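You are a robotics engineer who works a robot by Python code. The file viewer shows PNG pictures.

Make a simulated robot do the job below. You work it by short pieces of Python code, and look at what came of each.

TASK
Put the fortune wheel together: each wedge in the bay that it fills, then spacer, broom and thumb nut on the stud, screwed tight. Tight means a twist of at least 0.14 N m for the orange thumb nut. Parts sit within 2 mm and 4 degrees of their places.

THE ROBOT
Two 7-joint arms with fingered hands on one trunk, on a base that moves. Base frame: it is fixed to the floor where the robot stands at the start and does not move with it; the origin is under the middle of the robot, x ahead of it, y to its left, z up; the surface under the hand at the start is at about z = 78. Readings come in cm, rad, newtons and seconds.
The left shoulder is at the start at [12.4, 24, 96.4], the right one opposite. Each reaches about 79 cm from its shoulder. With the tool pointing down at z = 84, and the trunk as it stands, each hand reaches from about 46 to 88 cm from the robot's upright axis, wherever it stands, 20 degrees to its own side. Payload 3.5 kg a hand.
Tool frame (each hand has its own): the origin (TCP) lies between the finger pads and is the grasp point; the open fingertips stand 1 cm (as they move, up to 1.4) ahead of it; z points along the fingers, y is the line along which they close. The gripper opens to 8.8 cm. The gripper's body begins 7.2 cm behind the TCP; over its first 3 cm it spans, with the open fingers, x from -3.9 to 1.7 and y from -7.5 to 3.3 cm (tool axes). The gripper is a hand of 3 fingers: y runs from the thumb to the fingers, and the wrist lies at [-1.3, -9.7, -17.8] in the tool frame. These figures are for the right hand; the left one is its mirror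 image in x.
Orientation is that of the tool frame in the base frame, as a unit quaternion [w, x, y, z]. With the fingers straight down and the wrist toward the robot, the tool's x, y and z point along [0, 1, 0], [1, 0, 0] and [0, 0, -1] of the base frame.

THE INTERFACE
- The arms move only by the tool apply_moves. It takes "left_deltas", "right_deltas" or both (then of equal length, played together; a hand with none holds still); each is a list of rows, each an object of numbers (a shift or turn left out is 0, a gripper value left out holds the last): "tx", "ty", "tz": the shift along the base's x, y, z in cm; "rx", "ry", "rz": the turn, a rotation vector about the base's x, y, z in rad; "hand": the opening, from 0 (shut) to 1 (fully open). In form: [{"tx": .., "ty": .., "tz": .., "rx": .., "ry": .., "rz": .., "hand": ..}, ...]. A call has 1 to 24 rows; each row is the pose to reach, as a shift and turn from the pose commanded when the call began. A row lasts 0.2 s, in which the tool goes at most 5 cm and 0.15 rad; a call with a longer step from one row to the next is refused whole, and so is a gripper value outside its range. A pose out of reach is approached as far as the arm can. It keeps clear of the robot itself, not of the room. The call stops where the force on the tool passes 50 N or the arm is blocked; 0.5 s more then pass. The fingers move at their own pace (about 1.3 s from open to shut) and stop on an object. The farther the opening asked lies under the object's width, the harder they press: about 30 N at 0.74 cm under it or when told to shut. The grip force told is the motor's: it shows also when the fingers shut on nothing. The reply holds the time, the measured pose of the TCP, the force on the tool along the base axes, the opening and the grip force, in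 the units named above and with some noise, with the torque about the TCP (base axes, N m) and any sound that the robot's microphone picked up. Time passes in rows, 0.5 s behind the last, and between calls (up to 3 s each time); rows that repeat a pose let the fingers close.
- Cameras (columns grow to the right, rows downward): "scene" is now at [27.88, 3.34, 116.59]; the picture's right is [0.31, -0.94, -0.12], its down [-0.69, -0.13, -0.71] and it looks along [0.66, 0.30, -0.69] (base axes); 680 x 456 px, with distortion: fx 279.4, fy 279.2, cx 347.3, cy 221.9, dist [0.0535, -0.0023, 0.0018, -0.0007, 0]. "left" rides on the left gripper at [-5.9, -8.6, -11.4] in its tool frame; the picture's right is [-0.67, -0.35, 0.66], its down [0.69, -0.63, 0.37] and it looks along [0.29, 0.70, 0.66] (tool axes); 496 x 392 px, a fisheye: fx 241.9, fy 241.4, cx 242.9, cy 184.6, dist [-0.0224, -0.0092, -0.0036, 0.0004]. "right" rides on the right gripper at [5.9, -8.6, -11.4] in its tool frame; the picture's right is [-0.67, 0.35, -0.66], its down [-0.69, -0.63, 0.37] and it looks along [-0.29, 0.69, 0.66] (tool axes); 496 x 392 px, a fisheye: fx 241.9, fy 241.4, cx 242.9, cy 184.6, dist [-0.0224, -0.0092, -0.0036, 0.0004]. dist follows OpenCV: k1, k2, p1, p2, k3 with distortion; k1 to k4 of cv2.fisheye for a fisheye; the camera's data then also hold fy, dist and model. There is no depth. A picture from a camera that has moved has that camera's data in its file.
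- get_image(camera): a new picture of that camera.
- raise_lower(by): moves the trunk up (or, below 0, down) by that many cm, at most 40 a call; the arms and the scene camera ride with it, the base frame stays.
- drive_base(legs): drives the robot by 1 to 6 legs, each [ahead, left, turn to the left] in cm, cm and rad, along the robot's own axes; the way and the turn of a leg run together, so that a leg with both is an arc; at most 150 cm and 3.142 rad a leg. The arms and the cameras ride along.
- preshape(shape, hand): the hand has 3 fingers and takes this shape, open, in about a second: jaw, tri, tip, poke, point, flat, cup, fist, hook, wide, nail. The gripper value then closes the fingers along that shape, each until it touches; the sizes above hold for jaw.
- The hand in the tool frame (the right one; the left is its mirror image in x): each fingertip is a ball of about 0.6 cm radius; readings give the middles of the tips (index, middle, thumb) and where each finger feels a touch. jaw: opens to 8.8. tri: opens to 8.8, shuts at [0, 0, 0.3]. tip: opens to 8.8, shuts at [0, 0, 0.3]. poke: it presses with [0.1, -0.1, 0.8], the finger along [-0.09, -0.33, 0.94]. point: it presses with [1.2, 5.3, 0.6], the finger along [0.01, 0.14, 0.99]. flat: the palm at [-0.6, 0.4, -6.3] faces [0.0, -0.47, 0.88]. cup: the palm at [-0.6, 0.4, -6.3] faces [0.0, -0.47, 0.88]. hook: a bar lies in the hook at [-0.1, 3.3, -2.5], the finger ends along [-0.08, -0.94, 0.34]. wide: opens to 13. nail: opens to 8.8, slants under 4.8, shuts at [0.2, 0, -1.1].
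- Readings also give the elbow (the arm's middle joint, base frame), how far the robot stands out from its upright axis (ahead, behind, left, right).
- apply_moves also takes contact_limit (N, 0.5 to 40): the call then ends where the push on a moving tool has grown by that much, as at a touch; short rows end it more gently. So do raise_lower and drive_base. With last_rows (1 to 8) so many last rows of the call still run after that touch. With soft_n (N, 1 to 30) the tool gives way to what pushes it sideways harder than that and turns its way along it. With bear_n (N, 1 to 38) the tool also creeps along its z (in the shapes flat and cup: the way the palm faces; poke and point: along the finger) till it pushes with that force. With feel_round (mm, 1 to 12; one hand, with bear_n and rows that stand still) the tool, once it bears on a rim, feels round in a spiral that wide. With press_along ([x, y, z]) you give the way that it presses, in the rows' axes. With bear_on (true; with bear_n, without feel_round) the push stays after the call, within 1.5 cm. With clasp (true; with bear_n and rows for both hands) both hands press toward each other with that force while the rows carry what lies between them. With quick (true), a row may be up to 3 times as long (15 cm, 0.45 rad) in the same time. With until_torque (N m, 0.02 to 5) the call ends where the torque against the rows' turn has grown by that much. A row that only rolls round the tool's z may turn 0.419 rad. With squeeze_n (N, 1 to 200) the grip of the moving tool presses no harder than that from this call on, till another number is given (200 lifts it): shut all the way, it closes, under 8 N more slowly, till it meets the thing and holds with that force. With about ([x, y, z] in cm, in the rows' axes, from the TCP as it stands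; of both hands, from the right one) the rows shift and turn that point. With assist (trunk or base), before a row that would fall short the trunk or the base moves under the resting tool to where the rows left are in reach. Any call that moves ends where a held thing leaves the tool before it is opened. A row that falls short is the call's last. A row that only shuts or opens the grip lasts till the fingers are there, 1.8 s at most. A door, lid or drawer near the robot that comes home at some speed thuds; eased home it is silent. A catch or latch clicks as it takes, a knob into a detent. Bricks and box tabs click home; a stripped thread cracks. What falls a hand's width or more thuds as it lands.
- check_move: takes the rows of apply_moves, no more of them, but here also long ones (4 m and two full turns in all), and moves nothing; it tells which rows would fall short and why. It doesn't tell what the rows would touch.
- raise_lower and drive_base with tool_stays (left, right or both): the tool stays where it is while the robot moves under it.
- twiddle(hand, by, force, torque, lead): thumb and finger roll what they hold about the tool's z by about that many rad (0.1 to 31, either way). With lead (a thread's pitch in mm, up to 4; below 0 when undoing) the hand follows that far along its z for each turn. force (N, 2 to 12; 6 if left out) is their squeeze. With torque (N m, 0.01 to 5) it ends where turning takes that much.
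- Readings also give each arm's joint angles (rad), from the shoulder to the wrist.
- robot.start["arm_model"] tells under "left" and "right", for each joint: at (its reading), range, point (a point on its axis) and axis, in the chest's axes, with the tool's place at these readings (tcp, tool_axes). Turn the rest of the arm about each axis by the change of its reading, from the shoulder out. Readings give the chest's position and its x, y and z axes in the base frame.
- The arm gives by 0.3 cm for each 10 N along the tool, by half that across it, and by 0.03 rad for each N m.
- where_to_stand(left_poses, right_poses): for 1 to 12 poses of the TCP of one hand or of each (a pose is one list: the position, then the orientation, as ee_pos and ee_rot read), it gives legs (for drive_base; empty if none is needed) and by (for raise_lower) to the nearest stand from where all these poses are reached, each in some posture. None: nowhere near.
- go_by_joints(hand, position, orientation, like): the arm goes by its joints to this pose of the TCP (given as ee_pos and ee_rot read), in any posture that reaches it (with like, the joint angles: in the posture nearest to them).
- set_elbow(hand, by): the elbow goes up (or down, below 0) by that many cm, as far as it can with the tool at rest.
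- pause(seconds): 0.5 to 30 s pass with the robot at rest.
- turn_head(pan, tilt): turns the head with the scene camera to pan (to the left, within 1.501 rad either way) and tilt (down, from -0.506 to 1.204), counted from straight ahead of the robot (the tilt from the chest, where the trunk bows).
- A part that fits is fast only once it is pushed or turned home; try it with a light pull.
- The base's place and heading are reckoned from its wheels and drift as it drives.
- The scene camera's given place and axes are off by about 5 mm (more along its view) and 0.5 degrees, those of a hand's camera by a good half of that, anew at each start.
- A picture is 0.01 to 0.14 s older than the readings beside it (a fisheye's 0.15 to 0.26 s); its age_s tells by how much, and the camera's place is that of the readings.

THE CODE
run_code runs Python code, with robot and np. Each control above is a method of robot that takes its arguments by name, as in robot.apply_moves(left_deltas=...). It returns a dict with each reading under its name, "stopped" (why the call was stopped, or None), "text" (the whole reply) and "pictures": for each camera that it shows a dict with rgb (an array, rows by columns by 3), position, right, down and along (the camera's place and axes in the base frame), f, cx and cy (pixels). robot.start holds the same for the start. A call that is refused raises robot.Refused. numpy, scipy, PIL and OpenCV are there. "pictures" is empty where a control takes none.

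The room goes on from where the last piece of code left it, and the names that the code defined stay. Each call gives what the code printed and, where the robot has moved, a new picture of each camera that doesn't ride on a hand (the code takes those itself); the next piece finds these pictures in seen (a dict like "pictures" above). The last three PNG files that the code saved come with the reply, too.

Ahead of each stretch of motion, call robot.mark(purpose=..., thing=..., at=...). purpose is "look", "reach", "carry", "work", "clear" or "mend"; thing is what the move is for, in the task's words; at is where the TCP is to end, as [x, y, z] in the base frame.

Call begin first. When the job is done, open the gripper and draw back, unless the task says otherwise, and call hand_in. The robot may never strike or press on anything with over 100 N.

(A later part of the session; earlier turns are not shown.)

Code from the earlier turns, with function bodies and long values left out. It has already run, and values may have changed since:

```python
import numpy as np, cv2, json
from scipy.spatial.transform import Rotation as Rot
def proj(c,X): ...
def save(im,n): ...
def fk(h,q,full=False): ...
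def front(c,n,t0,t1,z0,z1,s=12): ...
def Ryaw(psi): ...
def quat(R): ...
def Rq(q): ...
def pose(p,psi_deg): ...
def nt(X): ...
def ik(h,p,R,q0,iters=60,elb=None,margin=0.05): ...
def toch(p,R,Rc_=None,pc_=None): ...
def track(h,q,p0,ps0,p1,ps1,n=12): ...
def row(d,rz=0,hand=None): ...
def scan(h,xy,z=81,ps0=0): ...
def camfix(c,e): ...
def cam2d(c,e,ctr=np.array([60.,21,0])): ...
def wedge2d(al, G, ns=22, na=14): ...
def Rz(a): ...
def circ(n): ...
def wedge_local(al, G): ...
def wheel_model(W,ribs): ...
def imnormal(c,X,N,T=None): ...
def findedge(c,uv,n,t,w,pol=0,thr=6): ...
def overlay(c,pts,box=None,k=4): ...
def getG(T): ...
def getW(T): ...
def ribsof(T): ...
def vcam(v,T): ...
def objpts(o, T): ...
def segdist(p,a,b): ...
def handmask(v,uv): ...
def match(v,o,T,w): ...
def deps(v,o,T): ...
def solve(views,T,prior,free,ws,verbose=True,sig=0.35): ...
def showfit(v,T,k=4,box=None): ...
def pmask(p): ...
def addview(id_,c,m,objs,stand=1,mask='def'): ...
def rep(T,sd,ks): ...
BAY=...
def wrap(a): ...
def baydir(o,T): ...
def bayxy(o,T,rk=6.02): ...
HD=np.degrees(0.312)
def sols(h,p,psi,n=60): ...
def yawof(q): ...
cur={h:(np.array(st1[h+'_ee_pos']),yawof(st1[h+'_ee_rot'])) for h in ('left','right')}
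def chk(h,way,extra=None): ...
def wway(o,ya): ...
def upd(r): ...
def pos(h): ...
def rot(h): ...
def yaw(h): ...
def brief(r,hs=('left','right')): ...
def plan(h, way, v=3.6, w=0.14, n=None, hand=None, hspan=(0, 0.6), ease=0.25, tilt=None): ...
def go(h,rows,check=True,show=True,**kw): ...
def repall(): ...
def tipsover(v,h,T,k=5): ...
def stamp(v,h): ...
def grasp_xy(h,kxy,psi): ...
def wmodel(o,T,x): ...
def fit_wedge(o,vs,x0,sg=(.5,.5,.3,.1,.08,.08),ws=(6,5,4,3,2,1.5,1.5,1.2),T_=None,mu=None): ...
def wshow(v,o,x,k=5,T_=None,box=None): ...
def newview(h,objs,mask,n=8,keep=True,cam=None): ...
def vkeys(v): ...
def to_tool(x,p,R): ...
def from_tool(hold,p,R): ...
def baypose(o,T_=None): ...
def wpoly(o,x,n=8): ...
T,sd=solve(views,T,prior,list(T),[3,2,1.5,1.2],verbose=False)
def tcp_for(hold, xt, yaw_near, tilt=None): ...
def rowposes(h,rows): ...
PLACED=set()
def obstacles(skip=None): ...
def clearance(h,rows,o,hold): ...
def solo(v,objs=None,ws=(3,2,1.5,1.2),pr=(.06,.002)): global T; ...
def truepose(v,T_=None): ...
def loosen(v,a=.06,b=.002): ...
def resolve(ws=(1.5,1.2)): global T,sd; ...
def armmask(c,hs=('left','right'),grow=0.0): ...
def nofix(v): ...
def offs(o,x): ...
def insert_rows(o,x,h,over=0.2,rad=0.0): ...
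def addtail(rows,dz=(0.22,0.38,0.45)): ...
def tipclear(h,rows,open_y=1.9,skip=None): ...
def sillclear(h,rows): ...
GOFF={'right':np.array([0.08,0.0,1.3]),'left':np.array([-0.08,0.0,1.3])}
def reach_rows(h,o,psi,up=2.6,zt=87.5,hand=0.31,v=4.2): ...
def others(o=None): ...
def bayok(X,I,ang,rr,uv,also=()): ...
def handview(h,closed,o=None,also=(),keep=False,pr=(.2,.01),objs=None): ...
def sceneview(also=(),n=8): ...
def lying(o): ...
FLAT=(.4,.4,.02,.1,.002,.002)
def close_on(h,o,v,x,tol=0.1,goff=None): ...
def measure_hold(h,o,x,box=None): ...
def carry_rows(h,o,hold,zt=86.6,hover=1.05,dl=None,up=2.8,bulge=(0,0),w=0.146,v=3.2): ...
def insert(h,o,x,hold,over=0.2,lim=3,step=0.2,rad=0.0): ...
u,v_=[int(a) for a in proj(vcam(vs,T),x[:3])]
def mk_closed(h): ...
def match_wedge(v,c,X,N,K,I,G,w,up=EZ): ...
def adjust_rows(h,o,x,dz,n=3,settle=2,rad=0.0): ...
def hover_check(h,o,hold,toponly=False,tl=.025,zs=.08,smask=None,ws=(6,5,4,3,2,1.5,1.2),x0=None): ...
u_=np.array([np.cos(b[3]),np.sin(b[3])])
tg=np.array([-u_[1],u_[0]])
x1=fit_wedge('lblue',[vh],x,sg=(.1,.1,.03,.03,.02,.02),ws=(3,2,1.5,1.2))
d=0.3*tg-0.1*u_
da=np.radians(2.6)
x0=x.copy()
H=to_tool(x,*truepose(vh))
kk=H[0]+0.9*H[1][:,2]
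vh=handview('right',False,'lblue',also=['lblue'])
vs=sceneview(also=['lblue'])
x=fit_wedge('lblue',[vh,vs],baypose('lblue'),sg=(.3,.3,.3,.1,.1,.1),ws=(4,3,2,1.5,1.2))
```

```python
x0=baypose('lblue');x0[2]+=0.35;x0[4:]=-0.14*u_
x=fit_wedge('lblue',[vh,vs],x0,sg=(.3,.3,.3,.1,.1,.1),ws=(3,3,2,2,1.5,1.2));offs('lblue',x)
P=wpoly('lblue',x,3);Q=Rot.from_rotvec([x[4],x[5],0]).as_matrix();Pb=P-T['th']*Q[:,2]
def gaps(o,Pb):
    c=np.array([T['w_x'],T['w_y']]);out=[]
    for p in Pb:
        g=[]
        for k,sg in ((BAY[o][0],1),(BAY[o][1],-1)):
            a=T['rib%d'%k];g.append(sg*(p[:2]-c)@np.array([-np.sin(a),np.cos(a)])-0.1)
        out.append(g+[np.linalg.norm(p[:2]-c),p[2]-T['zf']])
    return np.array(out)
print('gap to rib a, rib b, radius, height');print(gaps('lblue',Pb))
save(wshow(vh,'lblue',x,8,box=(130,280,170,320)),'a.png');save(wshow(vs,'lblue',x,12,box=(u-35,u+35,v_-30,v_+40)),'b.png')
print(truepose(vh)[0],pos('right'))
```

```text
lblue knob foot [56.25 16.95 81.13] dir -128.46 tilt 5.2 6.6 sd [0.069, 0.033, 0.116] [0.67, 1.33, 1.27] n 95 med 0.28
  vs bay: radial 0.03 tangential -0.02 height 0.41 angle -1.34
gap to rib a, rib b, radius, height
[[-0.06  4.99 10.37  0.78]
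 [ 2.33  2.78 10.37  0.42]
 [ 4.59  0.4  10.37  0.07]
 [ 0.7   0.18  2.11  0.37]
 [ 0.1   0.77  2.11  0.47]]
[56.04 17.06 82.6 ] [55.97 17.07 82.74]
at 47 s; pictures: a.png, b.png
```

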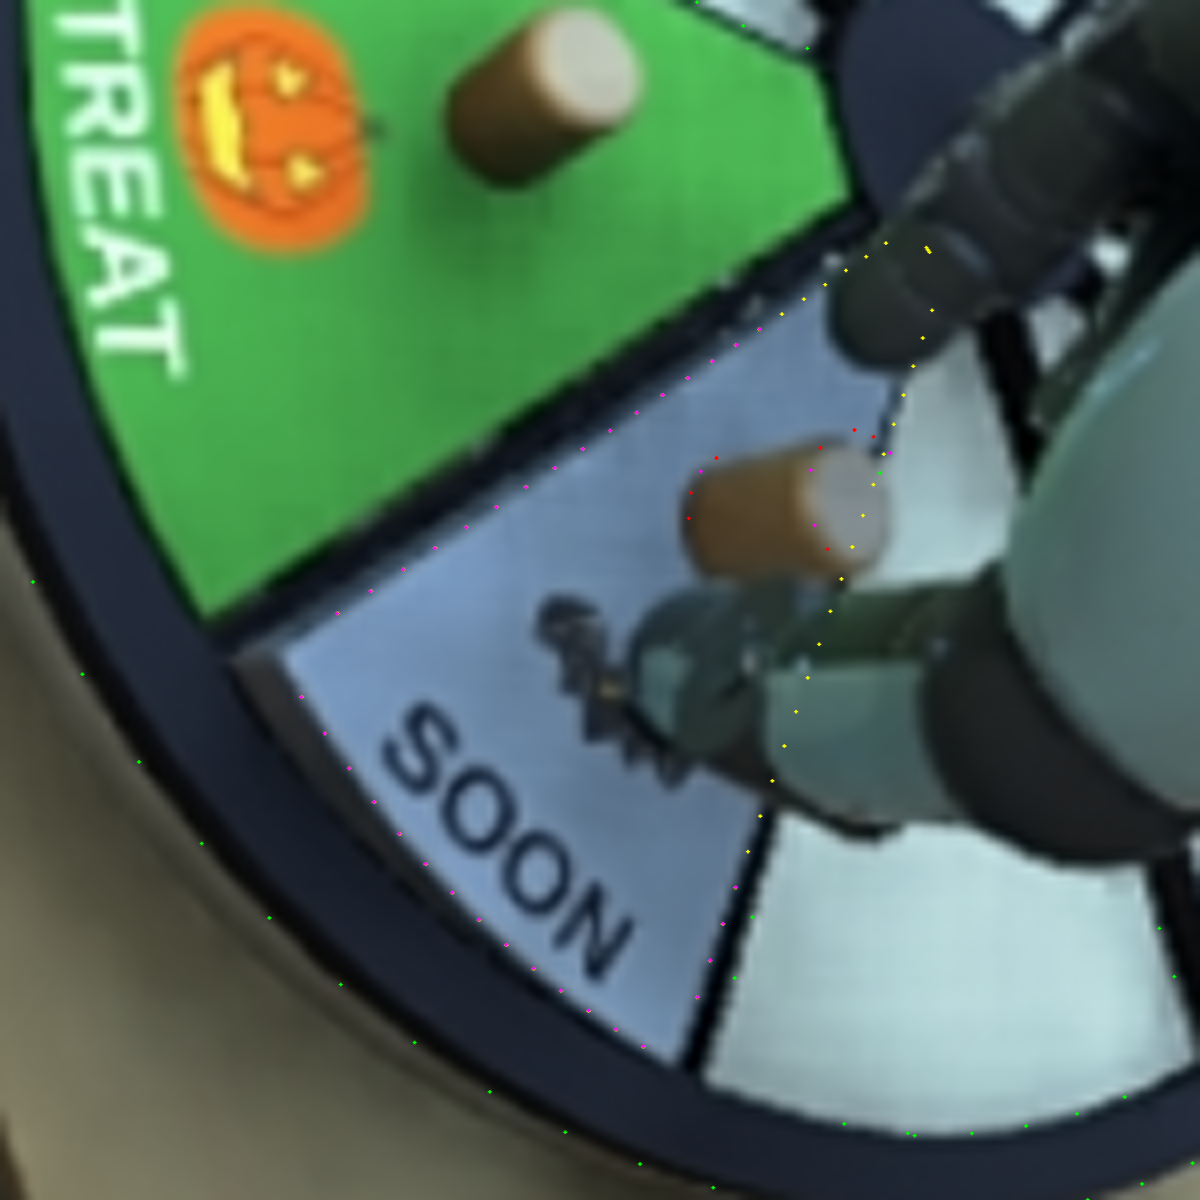

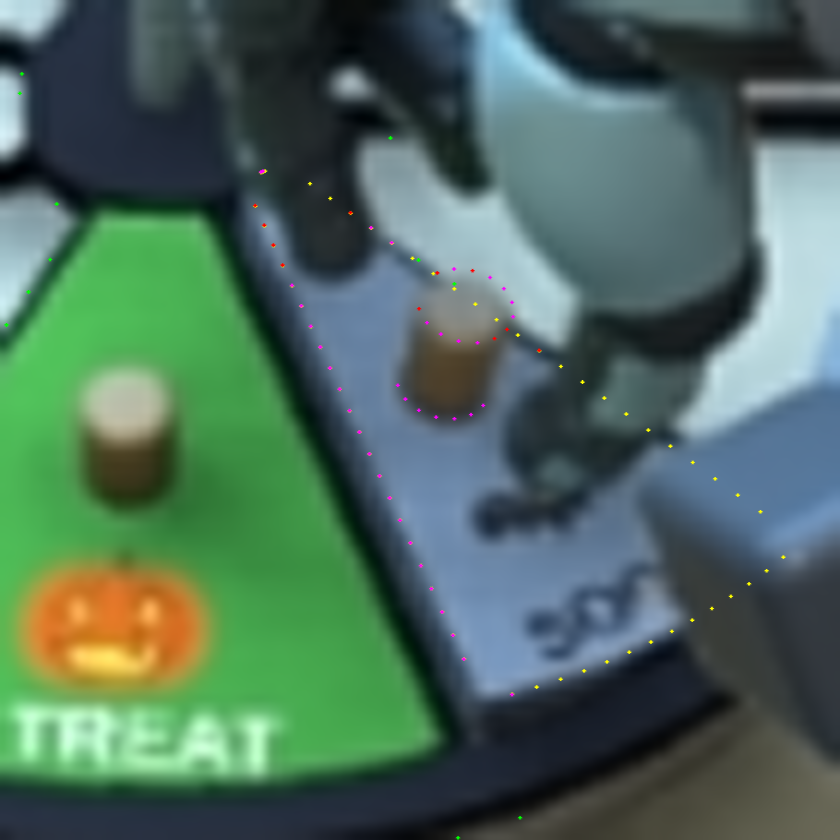

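```python
def knob_in_tool(v,x,ztip=0.25):
    H=to_tool(x,*truepose(v));a=H[1][:,2];s=(ztip-H[0][2])/a[2];return H[0]+s*a,H[0][2]
kk,zf_=knob_in_tool(vh,x);print(kk,zf_)
d=rot('right')@np.array([kk[0]-0.06,kk[1]+0.05,zf_-1.22])
r=go('right',[{'tx':d[0]*f,'ty':d[1]*f,'tz':d[2]*f} for f in (0.5,0.9,1,1)],check=False)
vh=handview('right',False,'lblue',also=['lblue']);vh['thin']=vh['toponly']=True
x1=fit_wedge('lblue',[vh],x,sg=(.1,.1,.03,.03,.02,.02),ws=(3,2,1.5,1.2));offs('lblue',x1)
print(knob_in_tool(vh,x1))
save(wshow(vh,'lblue',x1,8,box=(130,280,170,320)),'a.png')
```

```text
[-0.42 -0.    0.25] 1.472382742767801
t 47.7 stopped: None
right [56.41, 16.95, 82.58] yaw 58.06 zaxis [-3.0, 3.0] F [-0.3, -0.2, -0.3] M [0.02, -0.01, 0.0] w 2.63 gf 0.1
   tips [[-0.01, 1.9, 0.36], [-0.73, -0.33, -3.88], [0.01, -1.96, 0.24]] q [2.126, 1.089, -1.6, 2.178, -2.241, 1.052, -2.356] elbow [55.87, -20.03, 107.69]
   > right joints allow a turn about the tool's z of: [6.109, -0.349]
   base [6.7, 4.12, 0.312] chest [14.85, 6.85, 97.96]
r35 view fix [ 0.11  0.13  0.15  0.44 -0.04  0.07] n 786 med 0.14
   hand at picture minus reading [ 0.19  0.01 -0.06]
lblue knob foot [56.24 16.93 81.13] dir -128.58 tilt 5.0 7.0 sd [0.034, 0.024, 0.029] [0.56, 0.85, 0.91] n 49 med 0.12
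  vs bay: radial 0.05 tangential -0.01 height 0.41 angle -1.46
(array([ 0.12, -0.22,  0.25]), np.float64(1.3911596759384819))
at 48 s; pictures: scene, a.png
```

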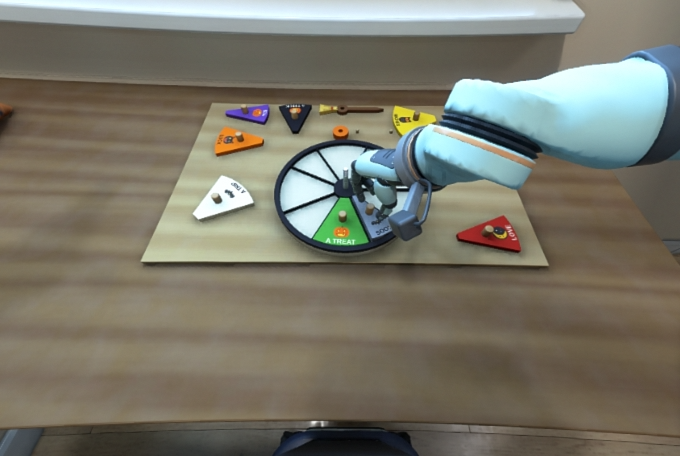

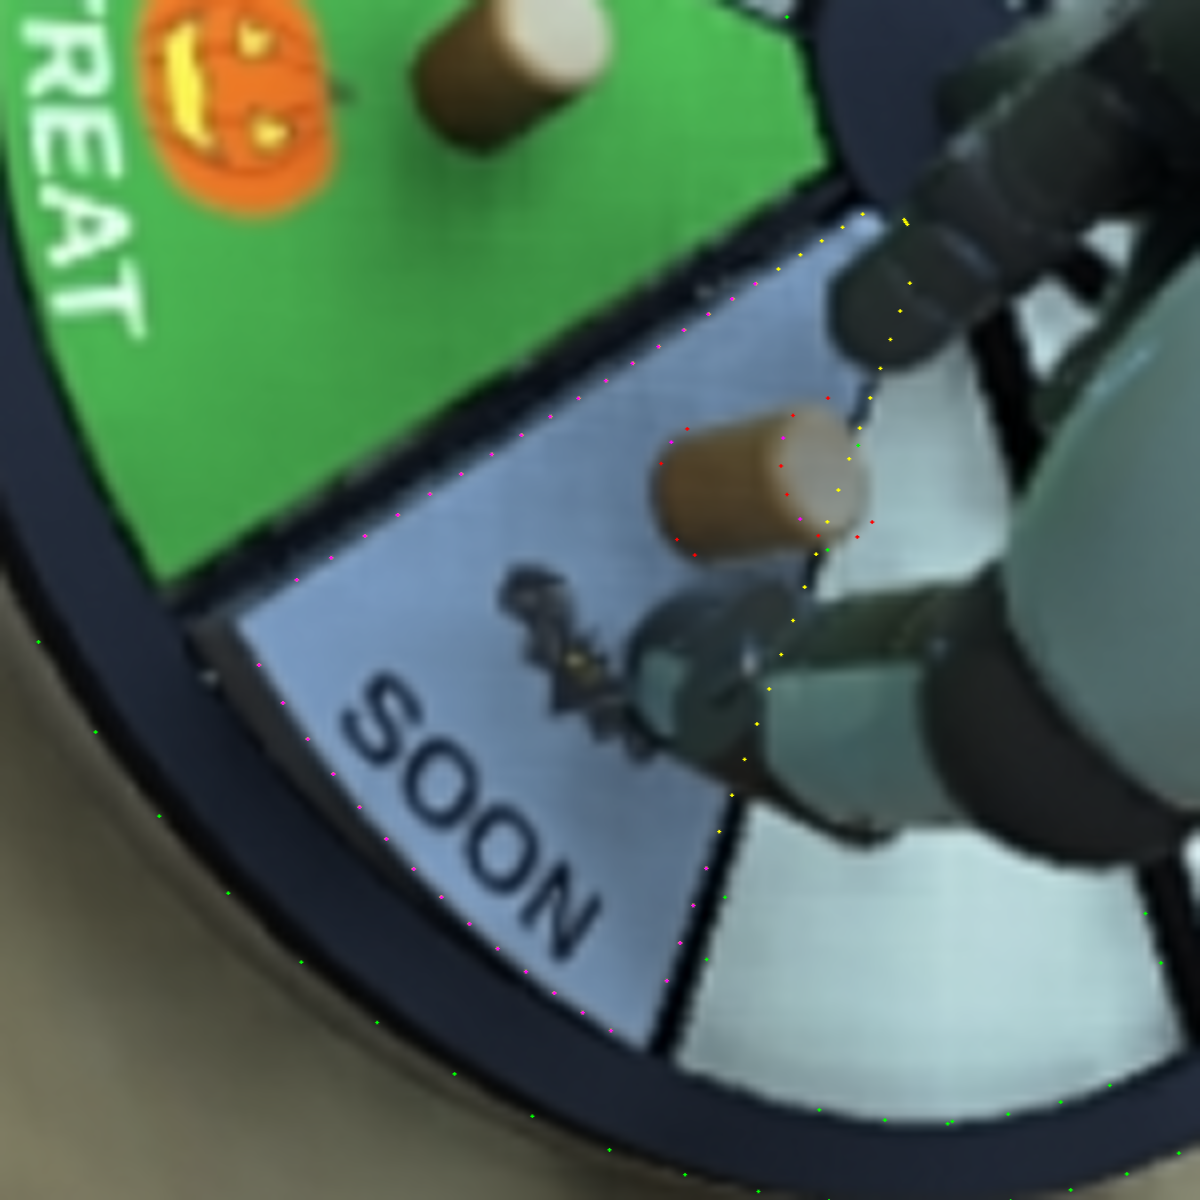

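```python
d=rot('right')@np.array([0.04,-0.05,0.17])
r=go('right',[{'tx':d[0],'ty':d[1],'tz':d[2],'hand':0.27},{'tx':d[0],'ty':d[1],'tz':d[2],'hand':0.0}],check=False,squeeze_n=4)
x,xa,vh,vs=hover_check('right','lblue',None,toponly=True,tl=.08,zs=.1,x0=x1,ws=(4,3,2,1.5,1.2))
print(knob_in_tool(vh,x))
def botc(o,x): return wpoly(o,x,3)-T['th']*Rot.from_rotvec([x[4],x[5],0]).as_matrix()[:,2]
print(gaps('lblue',botc('lblue',x)))
```

```text
t 49.5 stopped: None
right [56.41, 16.85, 82.27] yaw 58.06 zaxis [-3.0, 3.0] F [0.5, 1.0, 0.4] M [-0.01, -0.02, -0.01] w 0.82 gf 4.4
   tips [[0.07, 0.92, 0.41], [-0.67, -0.29, -4.47], [0.07, -1.03, 0.35]] q [2.121, 1.089, -1.602, 2.182, -2.251, 1.052, -2.349] elbow [55.78, -20.12, 107.58]
   > right_touch: [[0.0, 0.57, 0.31], -, [0.09, -0.56, 0.3]]
   > right joints allow a turn about the tool's z of: [6.109, -0.349]
   base [6.7, 4.13, 0.312] chest [14.86, 6.87, 97.96]
r36 view fix [ 0.1   0.05  0.11  0.1  -0.2   0.2 ] n 806 med 0.15
   hand at picture minus reading [ 0.12  0.02 -0.05]
s37 view fix [ 0.02  0.01 -0.01 -0.03  0.06  0.  ] n 270 med 0.09
lblue knob foot [56.22 16.89 81.11] dir -128.08 tilt 4.1 6.9 sd [0.049, 0.03, 0.081] [0.5, 1.37, 1.18] n 49 med 0.06
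  vs bay: radial 0.10 tangential -0.01 height 0.40 angle -0.96
   in tool [ 0.27 -0.15  1.11]
lblue knob foot [56.22 16.89 81.08] dir -128.13 tilt 3.5 6.8 sd [0.044, 0.023, 0.07] [0.47, 0.86, 0.95] n 96 med 0.17
  vs bay: radial 0.09 tangential -0.01 height 0.36 angle -1.01
   corner heights [0.78 0.47 0.15 0.23 0.31]
(array([ 0.16, -0.14,  0.25]), np.float64(1.1448625098164562))
[[ 0.    4.97 10.45  0.79]
 [ 2.4   2.75 10.46  0.48]
 [ 4.66  0.36 10.46  0.16]
 [ 0.71  0.21  2.2   0.23]
 [ 0.11  0.8   2.2   0.31]]
at 50 s; pictures: scene, a.png, b.png
```

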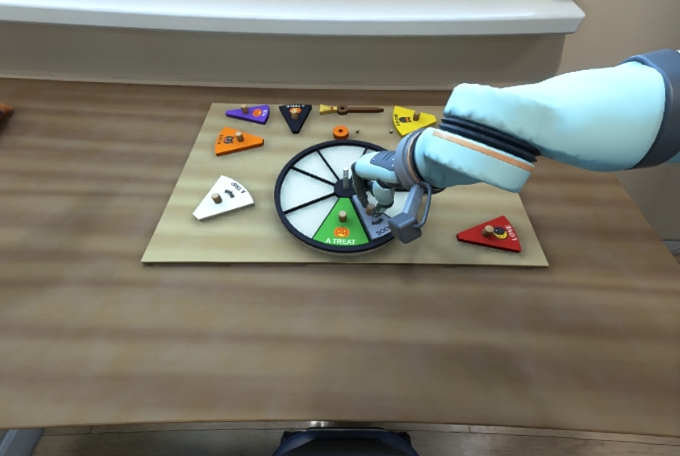

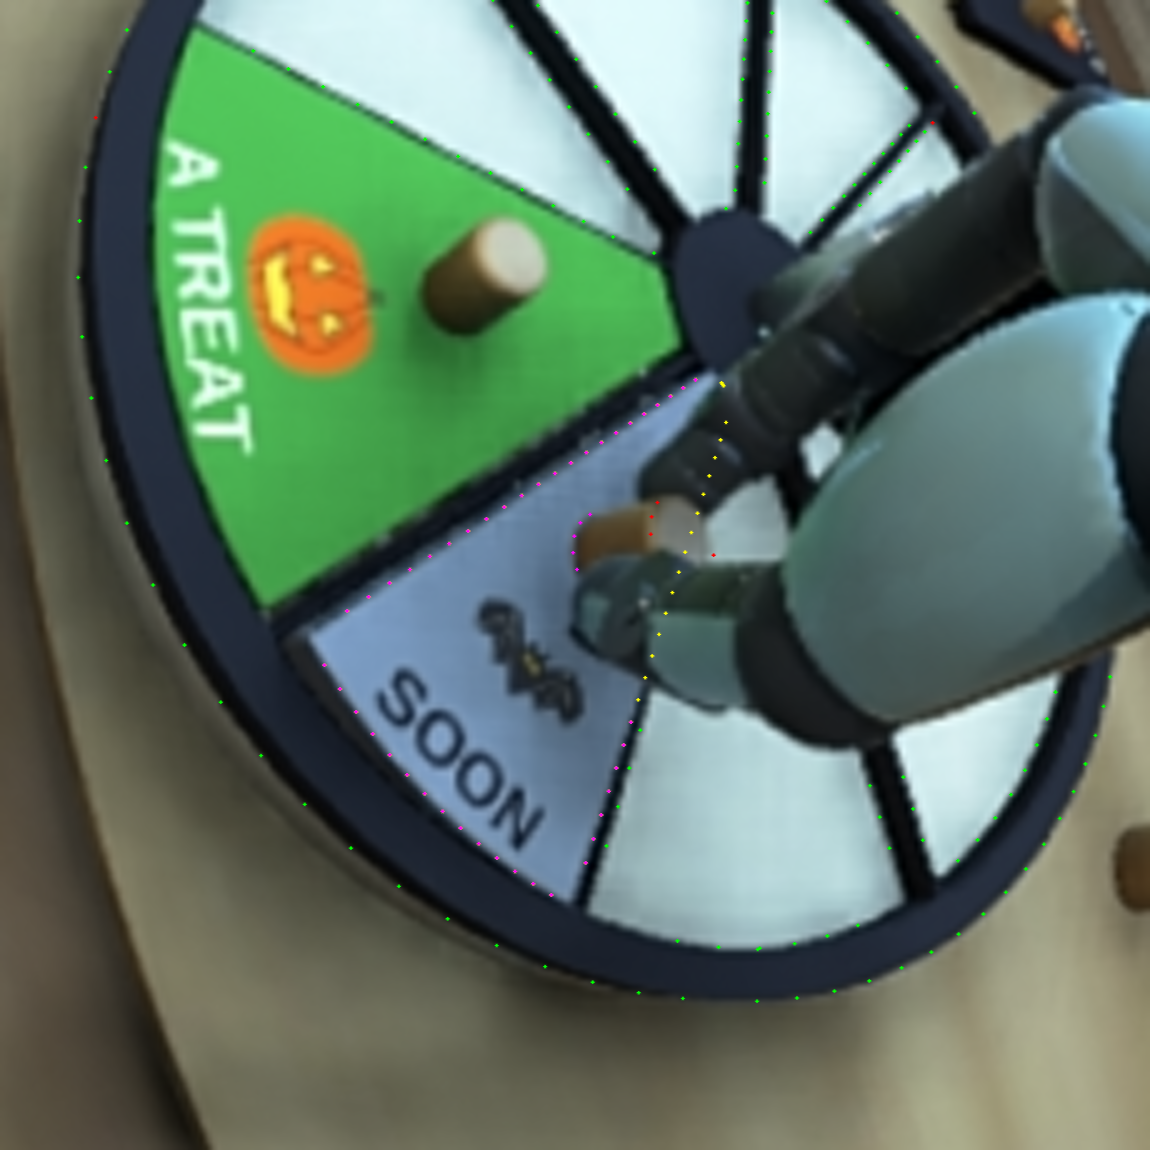

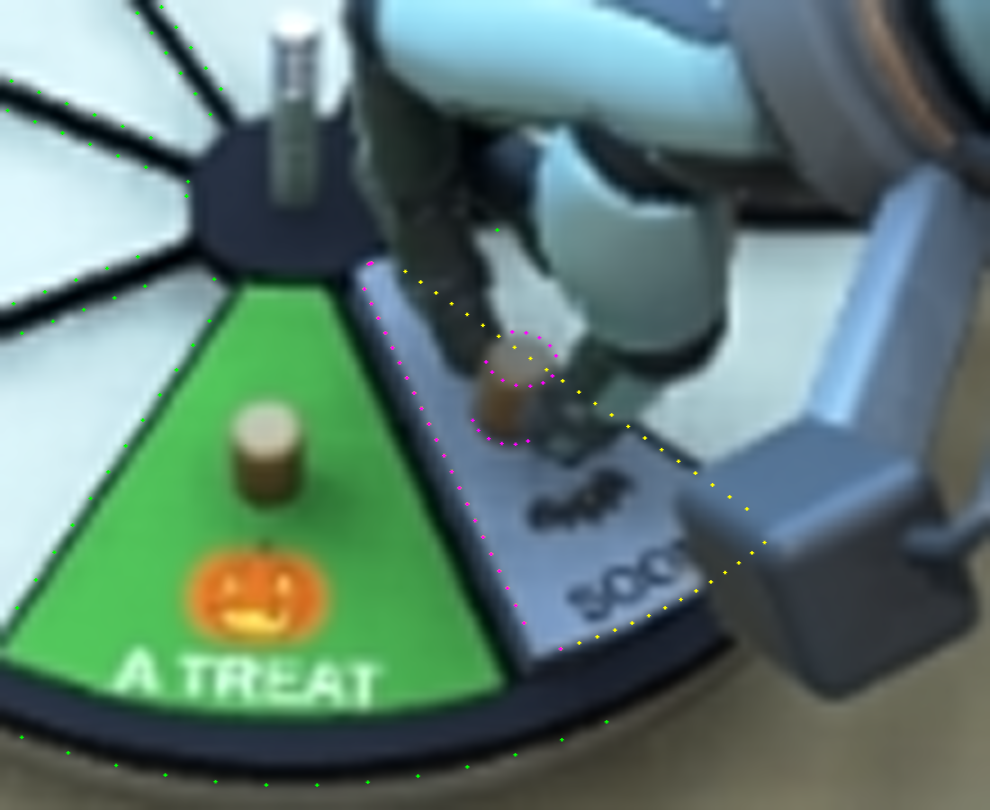

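```python
d=0.07*tg-0.17*u_;da=np.radians(1.3)
rows=[{'tx':d[0]*f,'ty':d[1]*f,'tz':0.03,'rz':da*f} for f in (0.5,1,1)]
for z,s in ((0.12,0.05),(0.25,0.13),(0.38,0.22),(0.48,0.28)):
    e=d-s*tg;rows.append({'tx':e[0],'ty':e[1],'tz':-z,'rz':da})
r=go('right',rows,check=False,contact_limit=3)
x0=baypose('lblue');x0[2]+=0.1;x0[4:]=-0.04*u_
x,xa,vh,vs=hover_check('right','lblue',None,toponly=True,tl=.08,zs=.2,x0=x0,ws=(5,4,3,2,1.5,1.2))
print(knob_in_tool(vh,x));print(gaps('lblue',botc('lblue',x)))
```

```text
t 51.1 stopped: None
right [56.32, 17.09, 81.95] yaw 59.51 zaxis [0.0, 0.0] F [-0.3, 0.6, 1.9] M [-0.01, 0.01, 0.02] w 0.78 gf 4.4
   tips [[0.11, 1.03, 0.24], [-0.64, -0.27, -4.65], [0.03, -1.08, 0.31]] q [2.114, 1.082, -1.604, 2.171, -2.239, 1.033, -2.374] elbow [55.55, -19.79, 107.33]
   > right_touch: [[-0.02, 0.55, 0.31], -, [-0.07, -0.62, 0.37]]
   > right joints allow a turn about the tool's z of: [6.109, -0.349]
   base [6.7, 4.12, 0.312] chest [14.82, 6.85, 97.97]
r38 view fix [ 0.06 -0.08  0.06  0.18 -0.04  0.11] n 799 med 0.15
   hand at picture minus reading [0.05 0.12 0.03]
s39 view fix [ 0.02  0.01 -0.01 -0.04  0.05  0.  ] n 270 med 0.09
lblue knob foot [56.22 16.94 80.99] dir -127.07 tilt -2.1 0.3 sd [0.055, 0.035, 0.094] [0.5, 1.58, 1.63] n 50 med 0.13
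  vs bay: radial 0.06 tangential -0.04 height 0.28 angle 0.05
   in tool [-0.01 -0.31  0.99]
lblue knob foot [56.22 16.94 80.95] dir -127.08 tilt -2.7 0.2 sd [0.055, 0.035, 0.083] [0.48, 1.39, 1.6] n 91 med 0.21
  vs bay: radial 0.05 tangential -0.04 height 0.23 angle 0.04
   corner heights [0.34 0.41 0.46 0.08 0.07]
(array([ 0.01, -0.27,  0.25]), np.float64(1.030683781952071))
[[ 0.14  4.85 10.44  0.34]
 [ 2.54  2.59 10.43  0.41]
 [ 4.81  0.18 10.42  0.46]
 [ 0.73  0.17  2.17  0.08]
 [ 0.13  0.77  2.17  0.07]]
at 51 s; pictures: scene, a.png, b.png
```

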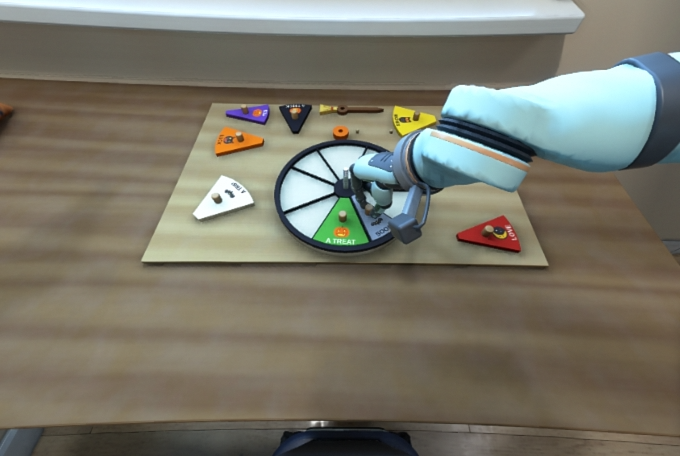

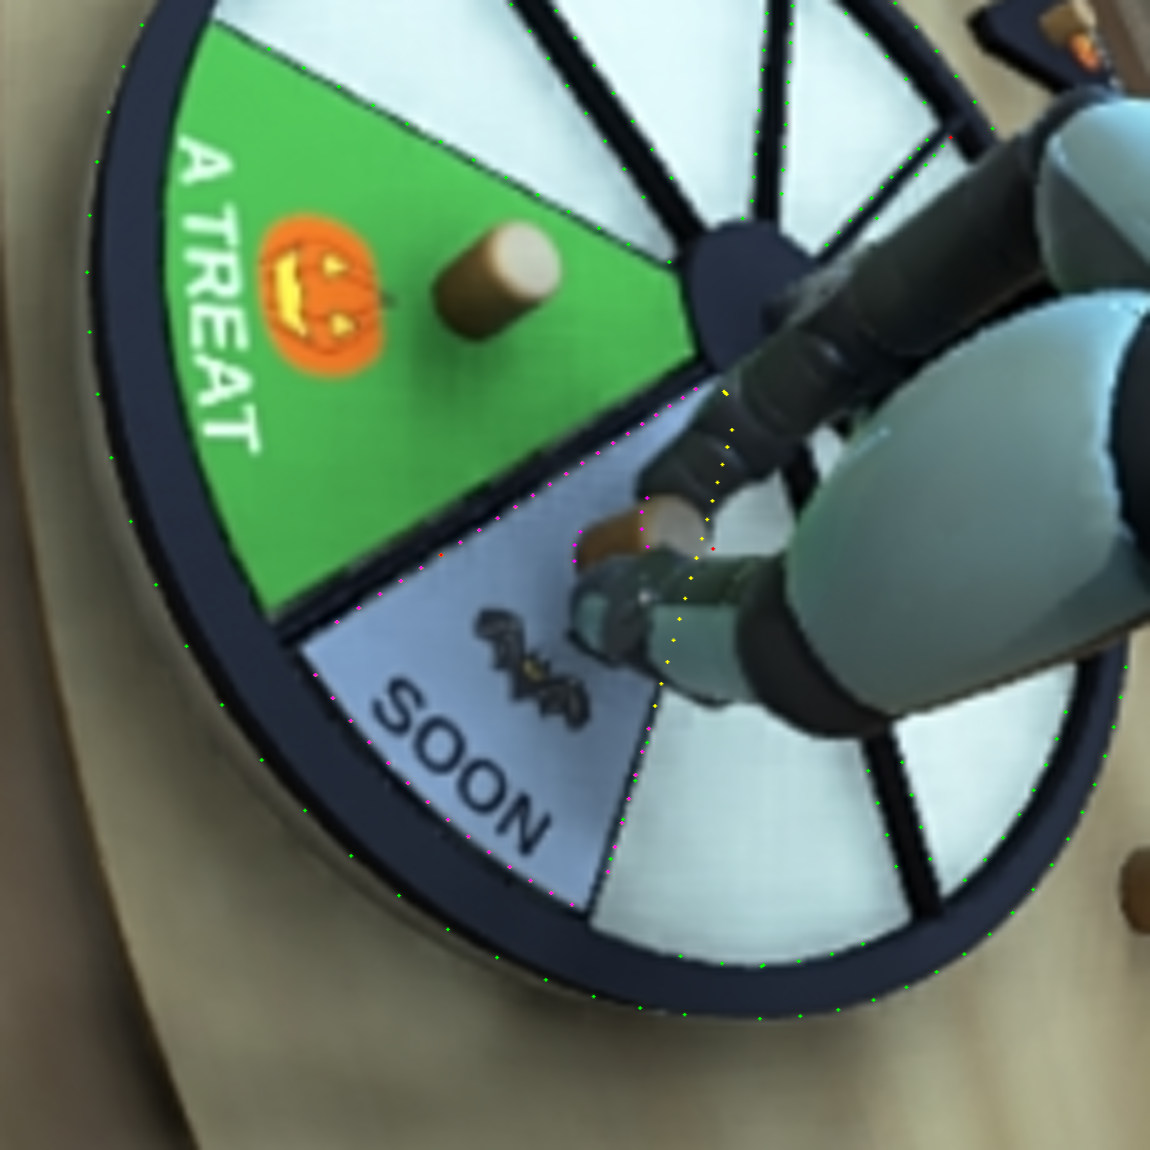

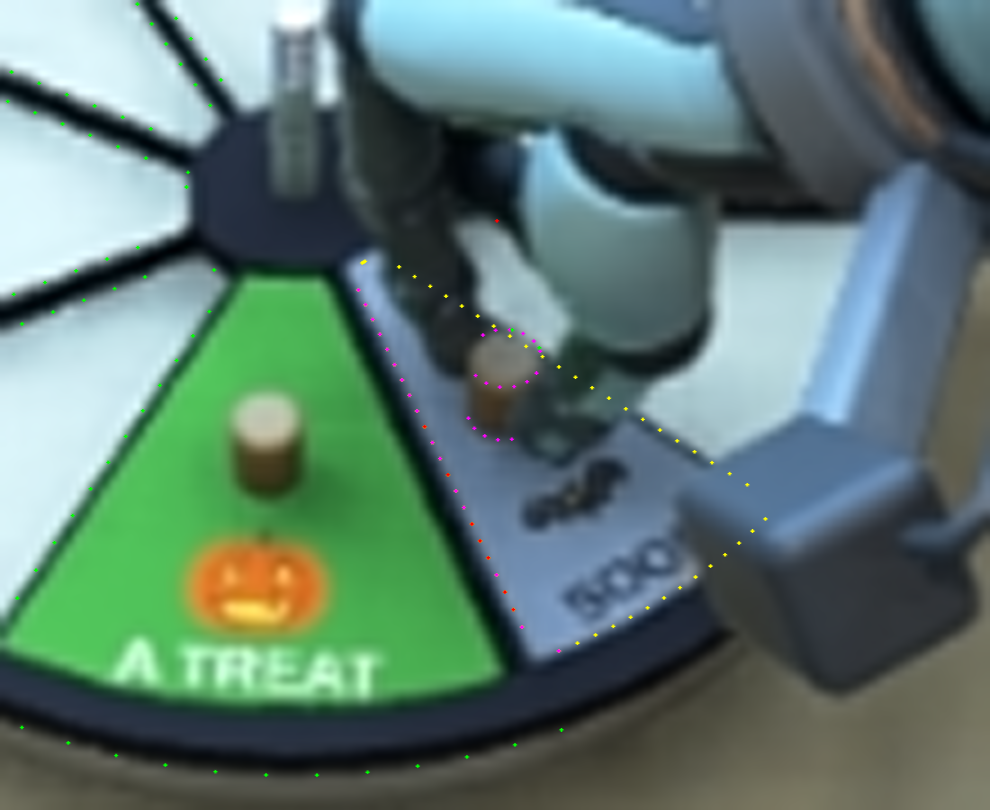

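```python
GOFF['right']=np.array([0.13,-0.08,1.27]);GOFF['left']=np.array([-0.05,-0.05,1.27])
PLACED.add('lblue')
lib15=r'''
def look_knob(h,o,x0=None,keep=False):
    v=handview(h,False,keep=keep);v['thin']=True
    if keep: loosen(v,.1,.002)
    x=fit_wedge(o,[v],lying(o) if x0 is None else x0,sg=FLAT,ws=(4,3,2,1.5,1.2));t=to_tool(x,*truepose(v))[0];print('   knob in tool',np.round(t,2),'want',GOFF[h])
    save(wshow(v,o,x,3,box=(0,400,0,392) if h=='right' else (86,486,0,392)),'a.png');return v,x,t
def nudge(h,t):
    e=t-GOFF[h];e[1]*=0.7;d=rot(h)@e*0.85;print('nudge',np.round(d,2))
    return go(h,[{'tx':d[0]*f,'ty':d[1]*f,'tz':d[2]*f} for f in (0.8,1,1)],check=False,show=False)
def seat_check(os_,name='b.png'):
    vs=sceneview();vs['thin']=vs['toponly']=True;vs['mask']=armmask(vcam(vs,T),grow=-0.3);c=vcam(vs,T);pts=[]
    for o in os_:
        try: x=fit_wedge(o,[vs],baypose(o),sg=(.15,.15,.15,.03,.03,.03),ws=(2,2,1.5,1.2));offs(o,x)
        except Exception as e: print(o,'not seen')
        X,N,K,I,up=wmodel(o,T,baypose(o));pts.append((proj(c,X[(K==0)][::2]),(255,255,0)));pts.append((proj(c,X[(K==2)]),(255,0,255)))
    save(overlay(vs['c'],pts,(265,430,130,262),8),name);return vs
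'''
exec(lib15)
cur['right']=(pos('right'),yaw('right'))
print(chk('right',[(pos('right')+[0,0,5],yaw('right'))]+wway('red',50-HD)))
robot.mark(purpose="clear",thing="light blue wedge",at=list(pos('right')+[0,0,3]))
r=go('right',[{'hand':0.29}],check=False)
rows,g=reach_rows('right','red',50,zt=86.5)
robot.mark(purpose="reach",thing="red wedge",at=list(g))
r=go('right',rows)
vB,xB,t=look_knob('right','red',keep=True)
vs=seat_check(['green','lblue'])
```

```text
every row is in reach
t 52.5 stopped: None
right [56.46, 17.13, 82.03] yaw 59.51 zaxis [-2.0, 1.0] F [-0.7, -1.0, 0.9] M [0.05, 0.0, 0.04] w 2.48 gf 0.0
   tips [[0.07, 1.95, 0.28], [-0.67, -0.2, -4.2], [-0.03, -1.92, 0.28]] q [2.112, 1.082, -1.604, 2.173, -2.243, 1.033, -2.372] elbow [55.87, -19.66, 107.53]
   > left_mean force: [0.1, 0.2, -0.23]
   > right_mean force: [-0.23, -0.25, 0.89]
   > right joints allow a turn about the tool's z of: [6.109, -0.349]
   base [6.7, 4.12, 0.312] chest [14.85, 6.85, 97.96]
grasp [59.04  0.03 80.79] rows 11 tips [(0.5, 'red'), (0.7, 'lblue'), (1.1, 'stud')] sill n 63.1
t 55.2 stopped: None
right [58.92, -0.05, 80.66] yaw 50.01 zaxis [2.0, 6.0] F [0.0, 0.2, -0.7] M [-0.03, 0.0, 0.0] w 2.64 gf 0.1
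   tips [[0.0, 1.97, 0.25], [-0.69, -0.31, -3.99], [0.04, -1.99, 0.21]] q [1.965, 1.688, -1.637, 2.424, -2.196, 0.908, -2.553] elbow [46.83, -35.61, 106.31]
   > right joints allow a turn about the tool's z of: [6.283, -0.175]
   base [6.7, 4.12, 0.312] chest [14.77, 6.93, 98.11]
r40 view fix [ 0.06 -0.02 -0.01  0.05 -0.1  -0.13] n 647 med 0.18
   hand at picture minus reading [0.03 0.01 0.04]
red knob foot [58.89  0.05 79.52] dir -66.77 tilt -0.0 0.0 sd [0.017, 0.019, 0.019] [0.27, 0.11, 0.11] n 69 med 0.13
   knob in tool [0.1  0.02 1.18] want [ 0.13 -0.08  1.27]
s41 view fix [ 0.01  0.02 -0.01 -0.03  0.07 -0.01] n 420 med 0.09
green knob foot [54.09 20.27 80.66] dir -165.63 tilt -0.3 0.1 sd [0.082, 0.037, 0.114] [0.52, 1.36, 0.91] n 82 med 0.12
  vs bay: radial 0.00 tangential -0.04 height -0.06 angle -0.23
lblue knob foot [56.3  17.04 80.74] dir -127.25 tilt 0.4 0.2 sd [0.085, 0.039, 0.119] [0.77, 1.13, 1.23] n 75 med 0.06
  vs bay: radial -0.07 tangential -0.03 height 0.02 angle -0.13
at 55 s; pictures: scene, a.png, b.png
```

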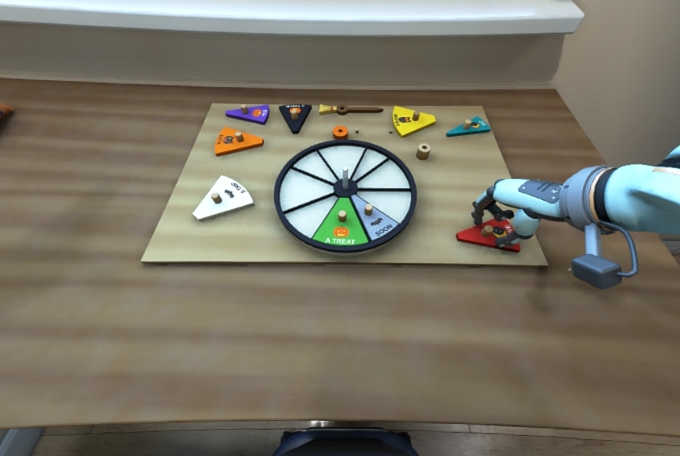

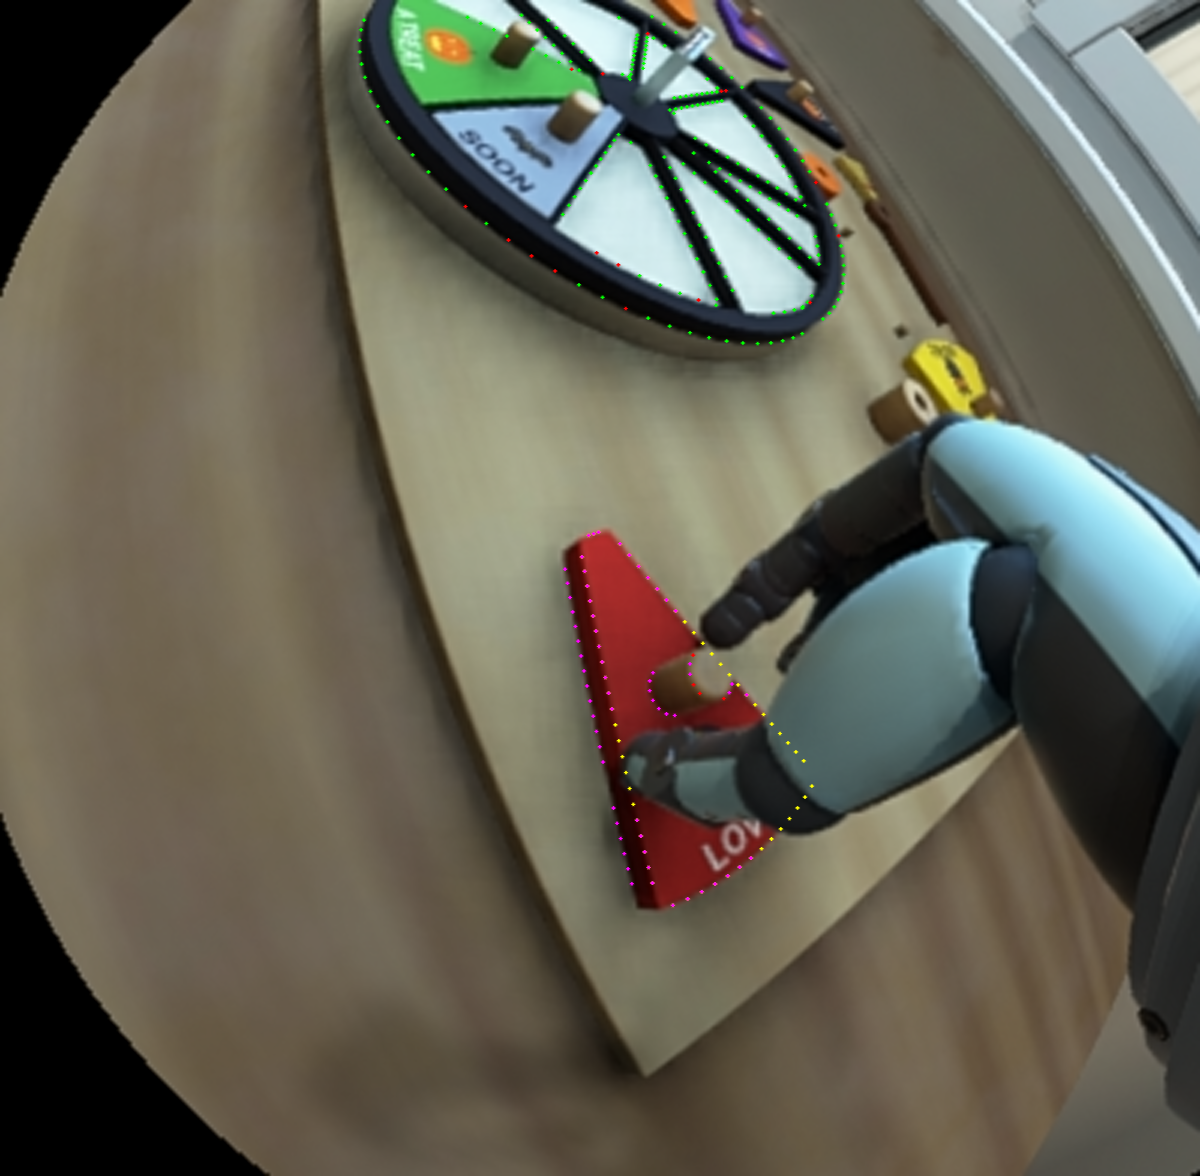

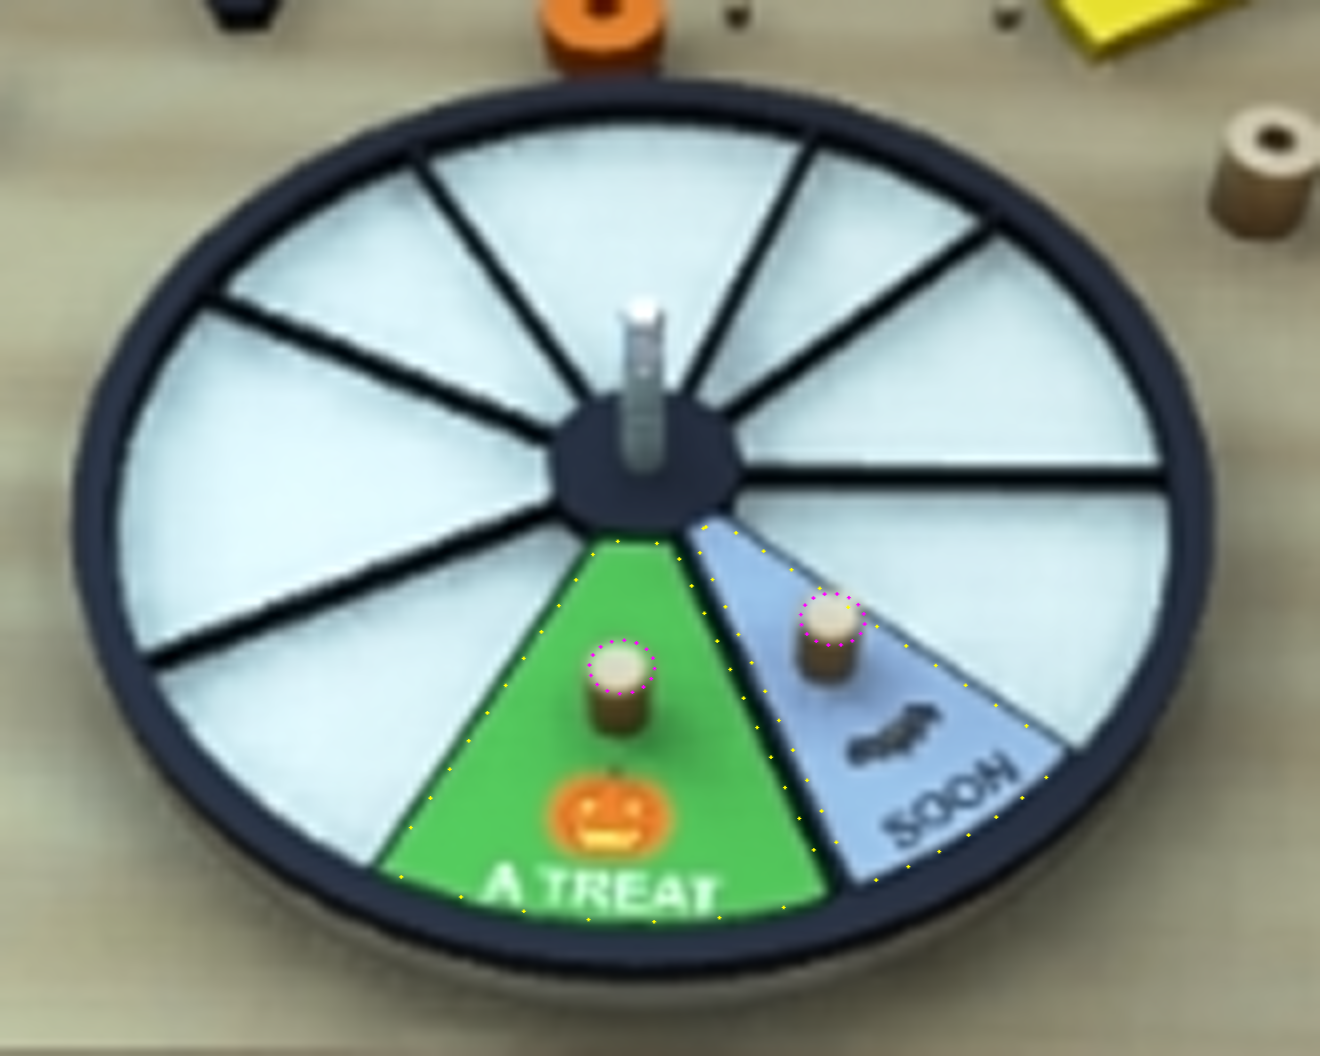

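```python
lib16=r'''
def measure_hold(h,o,x):
    v=handview(h,True,o);v['thin']=True
    xc=fit_wedge(o,[v],x,sg=(.3,.3,.02,.1,.004,.004));H=to_tool(xc,*truepose(v));print('in tool',H[0])
    save(wshow(v,o,xc,5,box=((110,330,130,350) if h=='right' else (156,376,130,350))),'a.png');return H,v
'''
exec(lib16)
r=go('right',[{'hand':0.0}],check=False,squeeze_n=5)
HOLD,vC=measure_hold('right','red',xB)
rows,p1,y1=carry_rows('right','red',HOLD,hover=1.15,bulge=(-1.5,0),up=2.2,zt=86.2)
print(robot.check_move(right_deltas=rows[:24])['text'])
```

```text
t 56.3 stopped: None
right [58.9, -0.02, 80.69] yaw 50.01 zaxis [2.0, 6.0] F [0.0, 0.4, 0.6] M [-0.01, -0.03, 0.03] w 0.59 gf 5.3
   tips [[-0.06, 1.09, 0.37], [-0.69, -0.31, -3.99], [0.01, -1.13, 0.3]] q [1.967, 1.686, -1.637, 2.423, -2.196, 0.908, -2.552] elbow [46.83, -35.61, 106.31]
   > left_mean force: [0.03, -0.1, 0.0]
   > right_mean force: [0.13, -0.11, 0.47]
   > right_touch: [[-0.01, 0.62, 0.42], -, [0.01, -0.7, 0.54]]
   > right joints allow a turn about the tool's z of: [6.283, -0.175]
   base [6.7, 4.12, 0.312] chest [14.75, 6.93, 98.12]
r42 view fix [ 0.07  0.1   0.02  0.08 -0.08 -0.14] n 589 med 0.17
   hand at picture minus reading [ 0.07 -0.09 -0.01]
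red knob foot [58.8  -0.   79.51] dir -66.57 tilt -0.0 -0.0 sd [0.017, 0.017, 0.019] [0.29, 0.23, 0.22] n 74 med 0.12
in tool [ 0.19 -0.03  1.17]
target [54.38 24.45 83.04] -90.5 rows 24 clear [(0.7, 'green'), (1.2, 'stud'), (np.float64(1.5), 'lblue')] tips [(1.8, 'green'), (2.7, 'lblue'), (4.1, 'stud')] sill n 70.4
every row is in reach
right fingertips at the last pose, as now bent (base frame): [[54.4, 23.4, 82.5], [53.7, 24.8, 86.9], [54.4, 25.6, 82.6]]
at 56 s; pictures: scene, a.png
```

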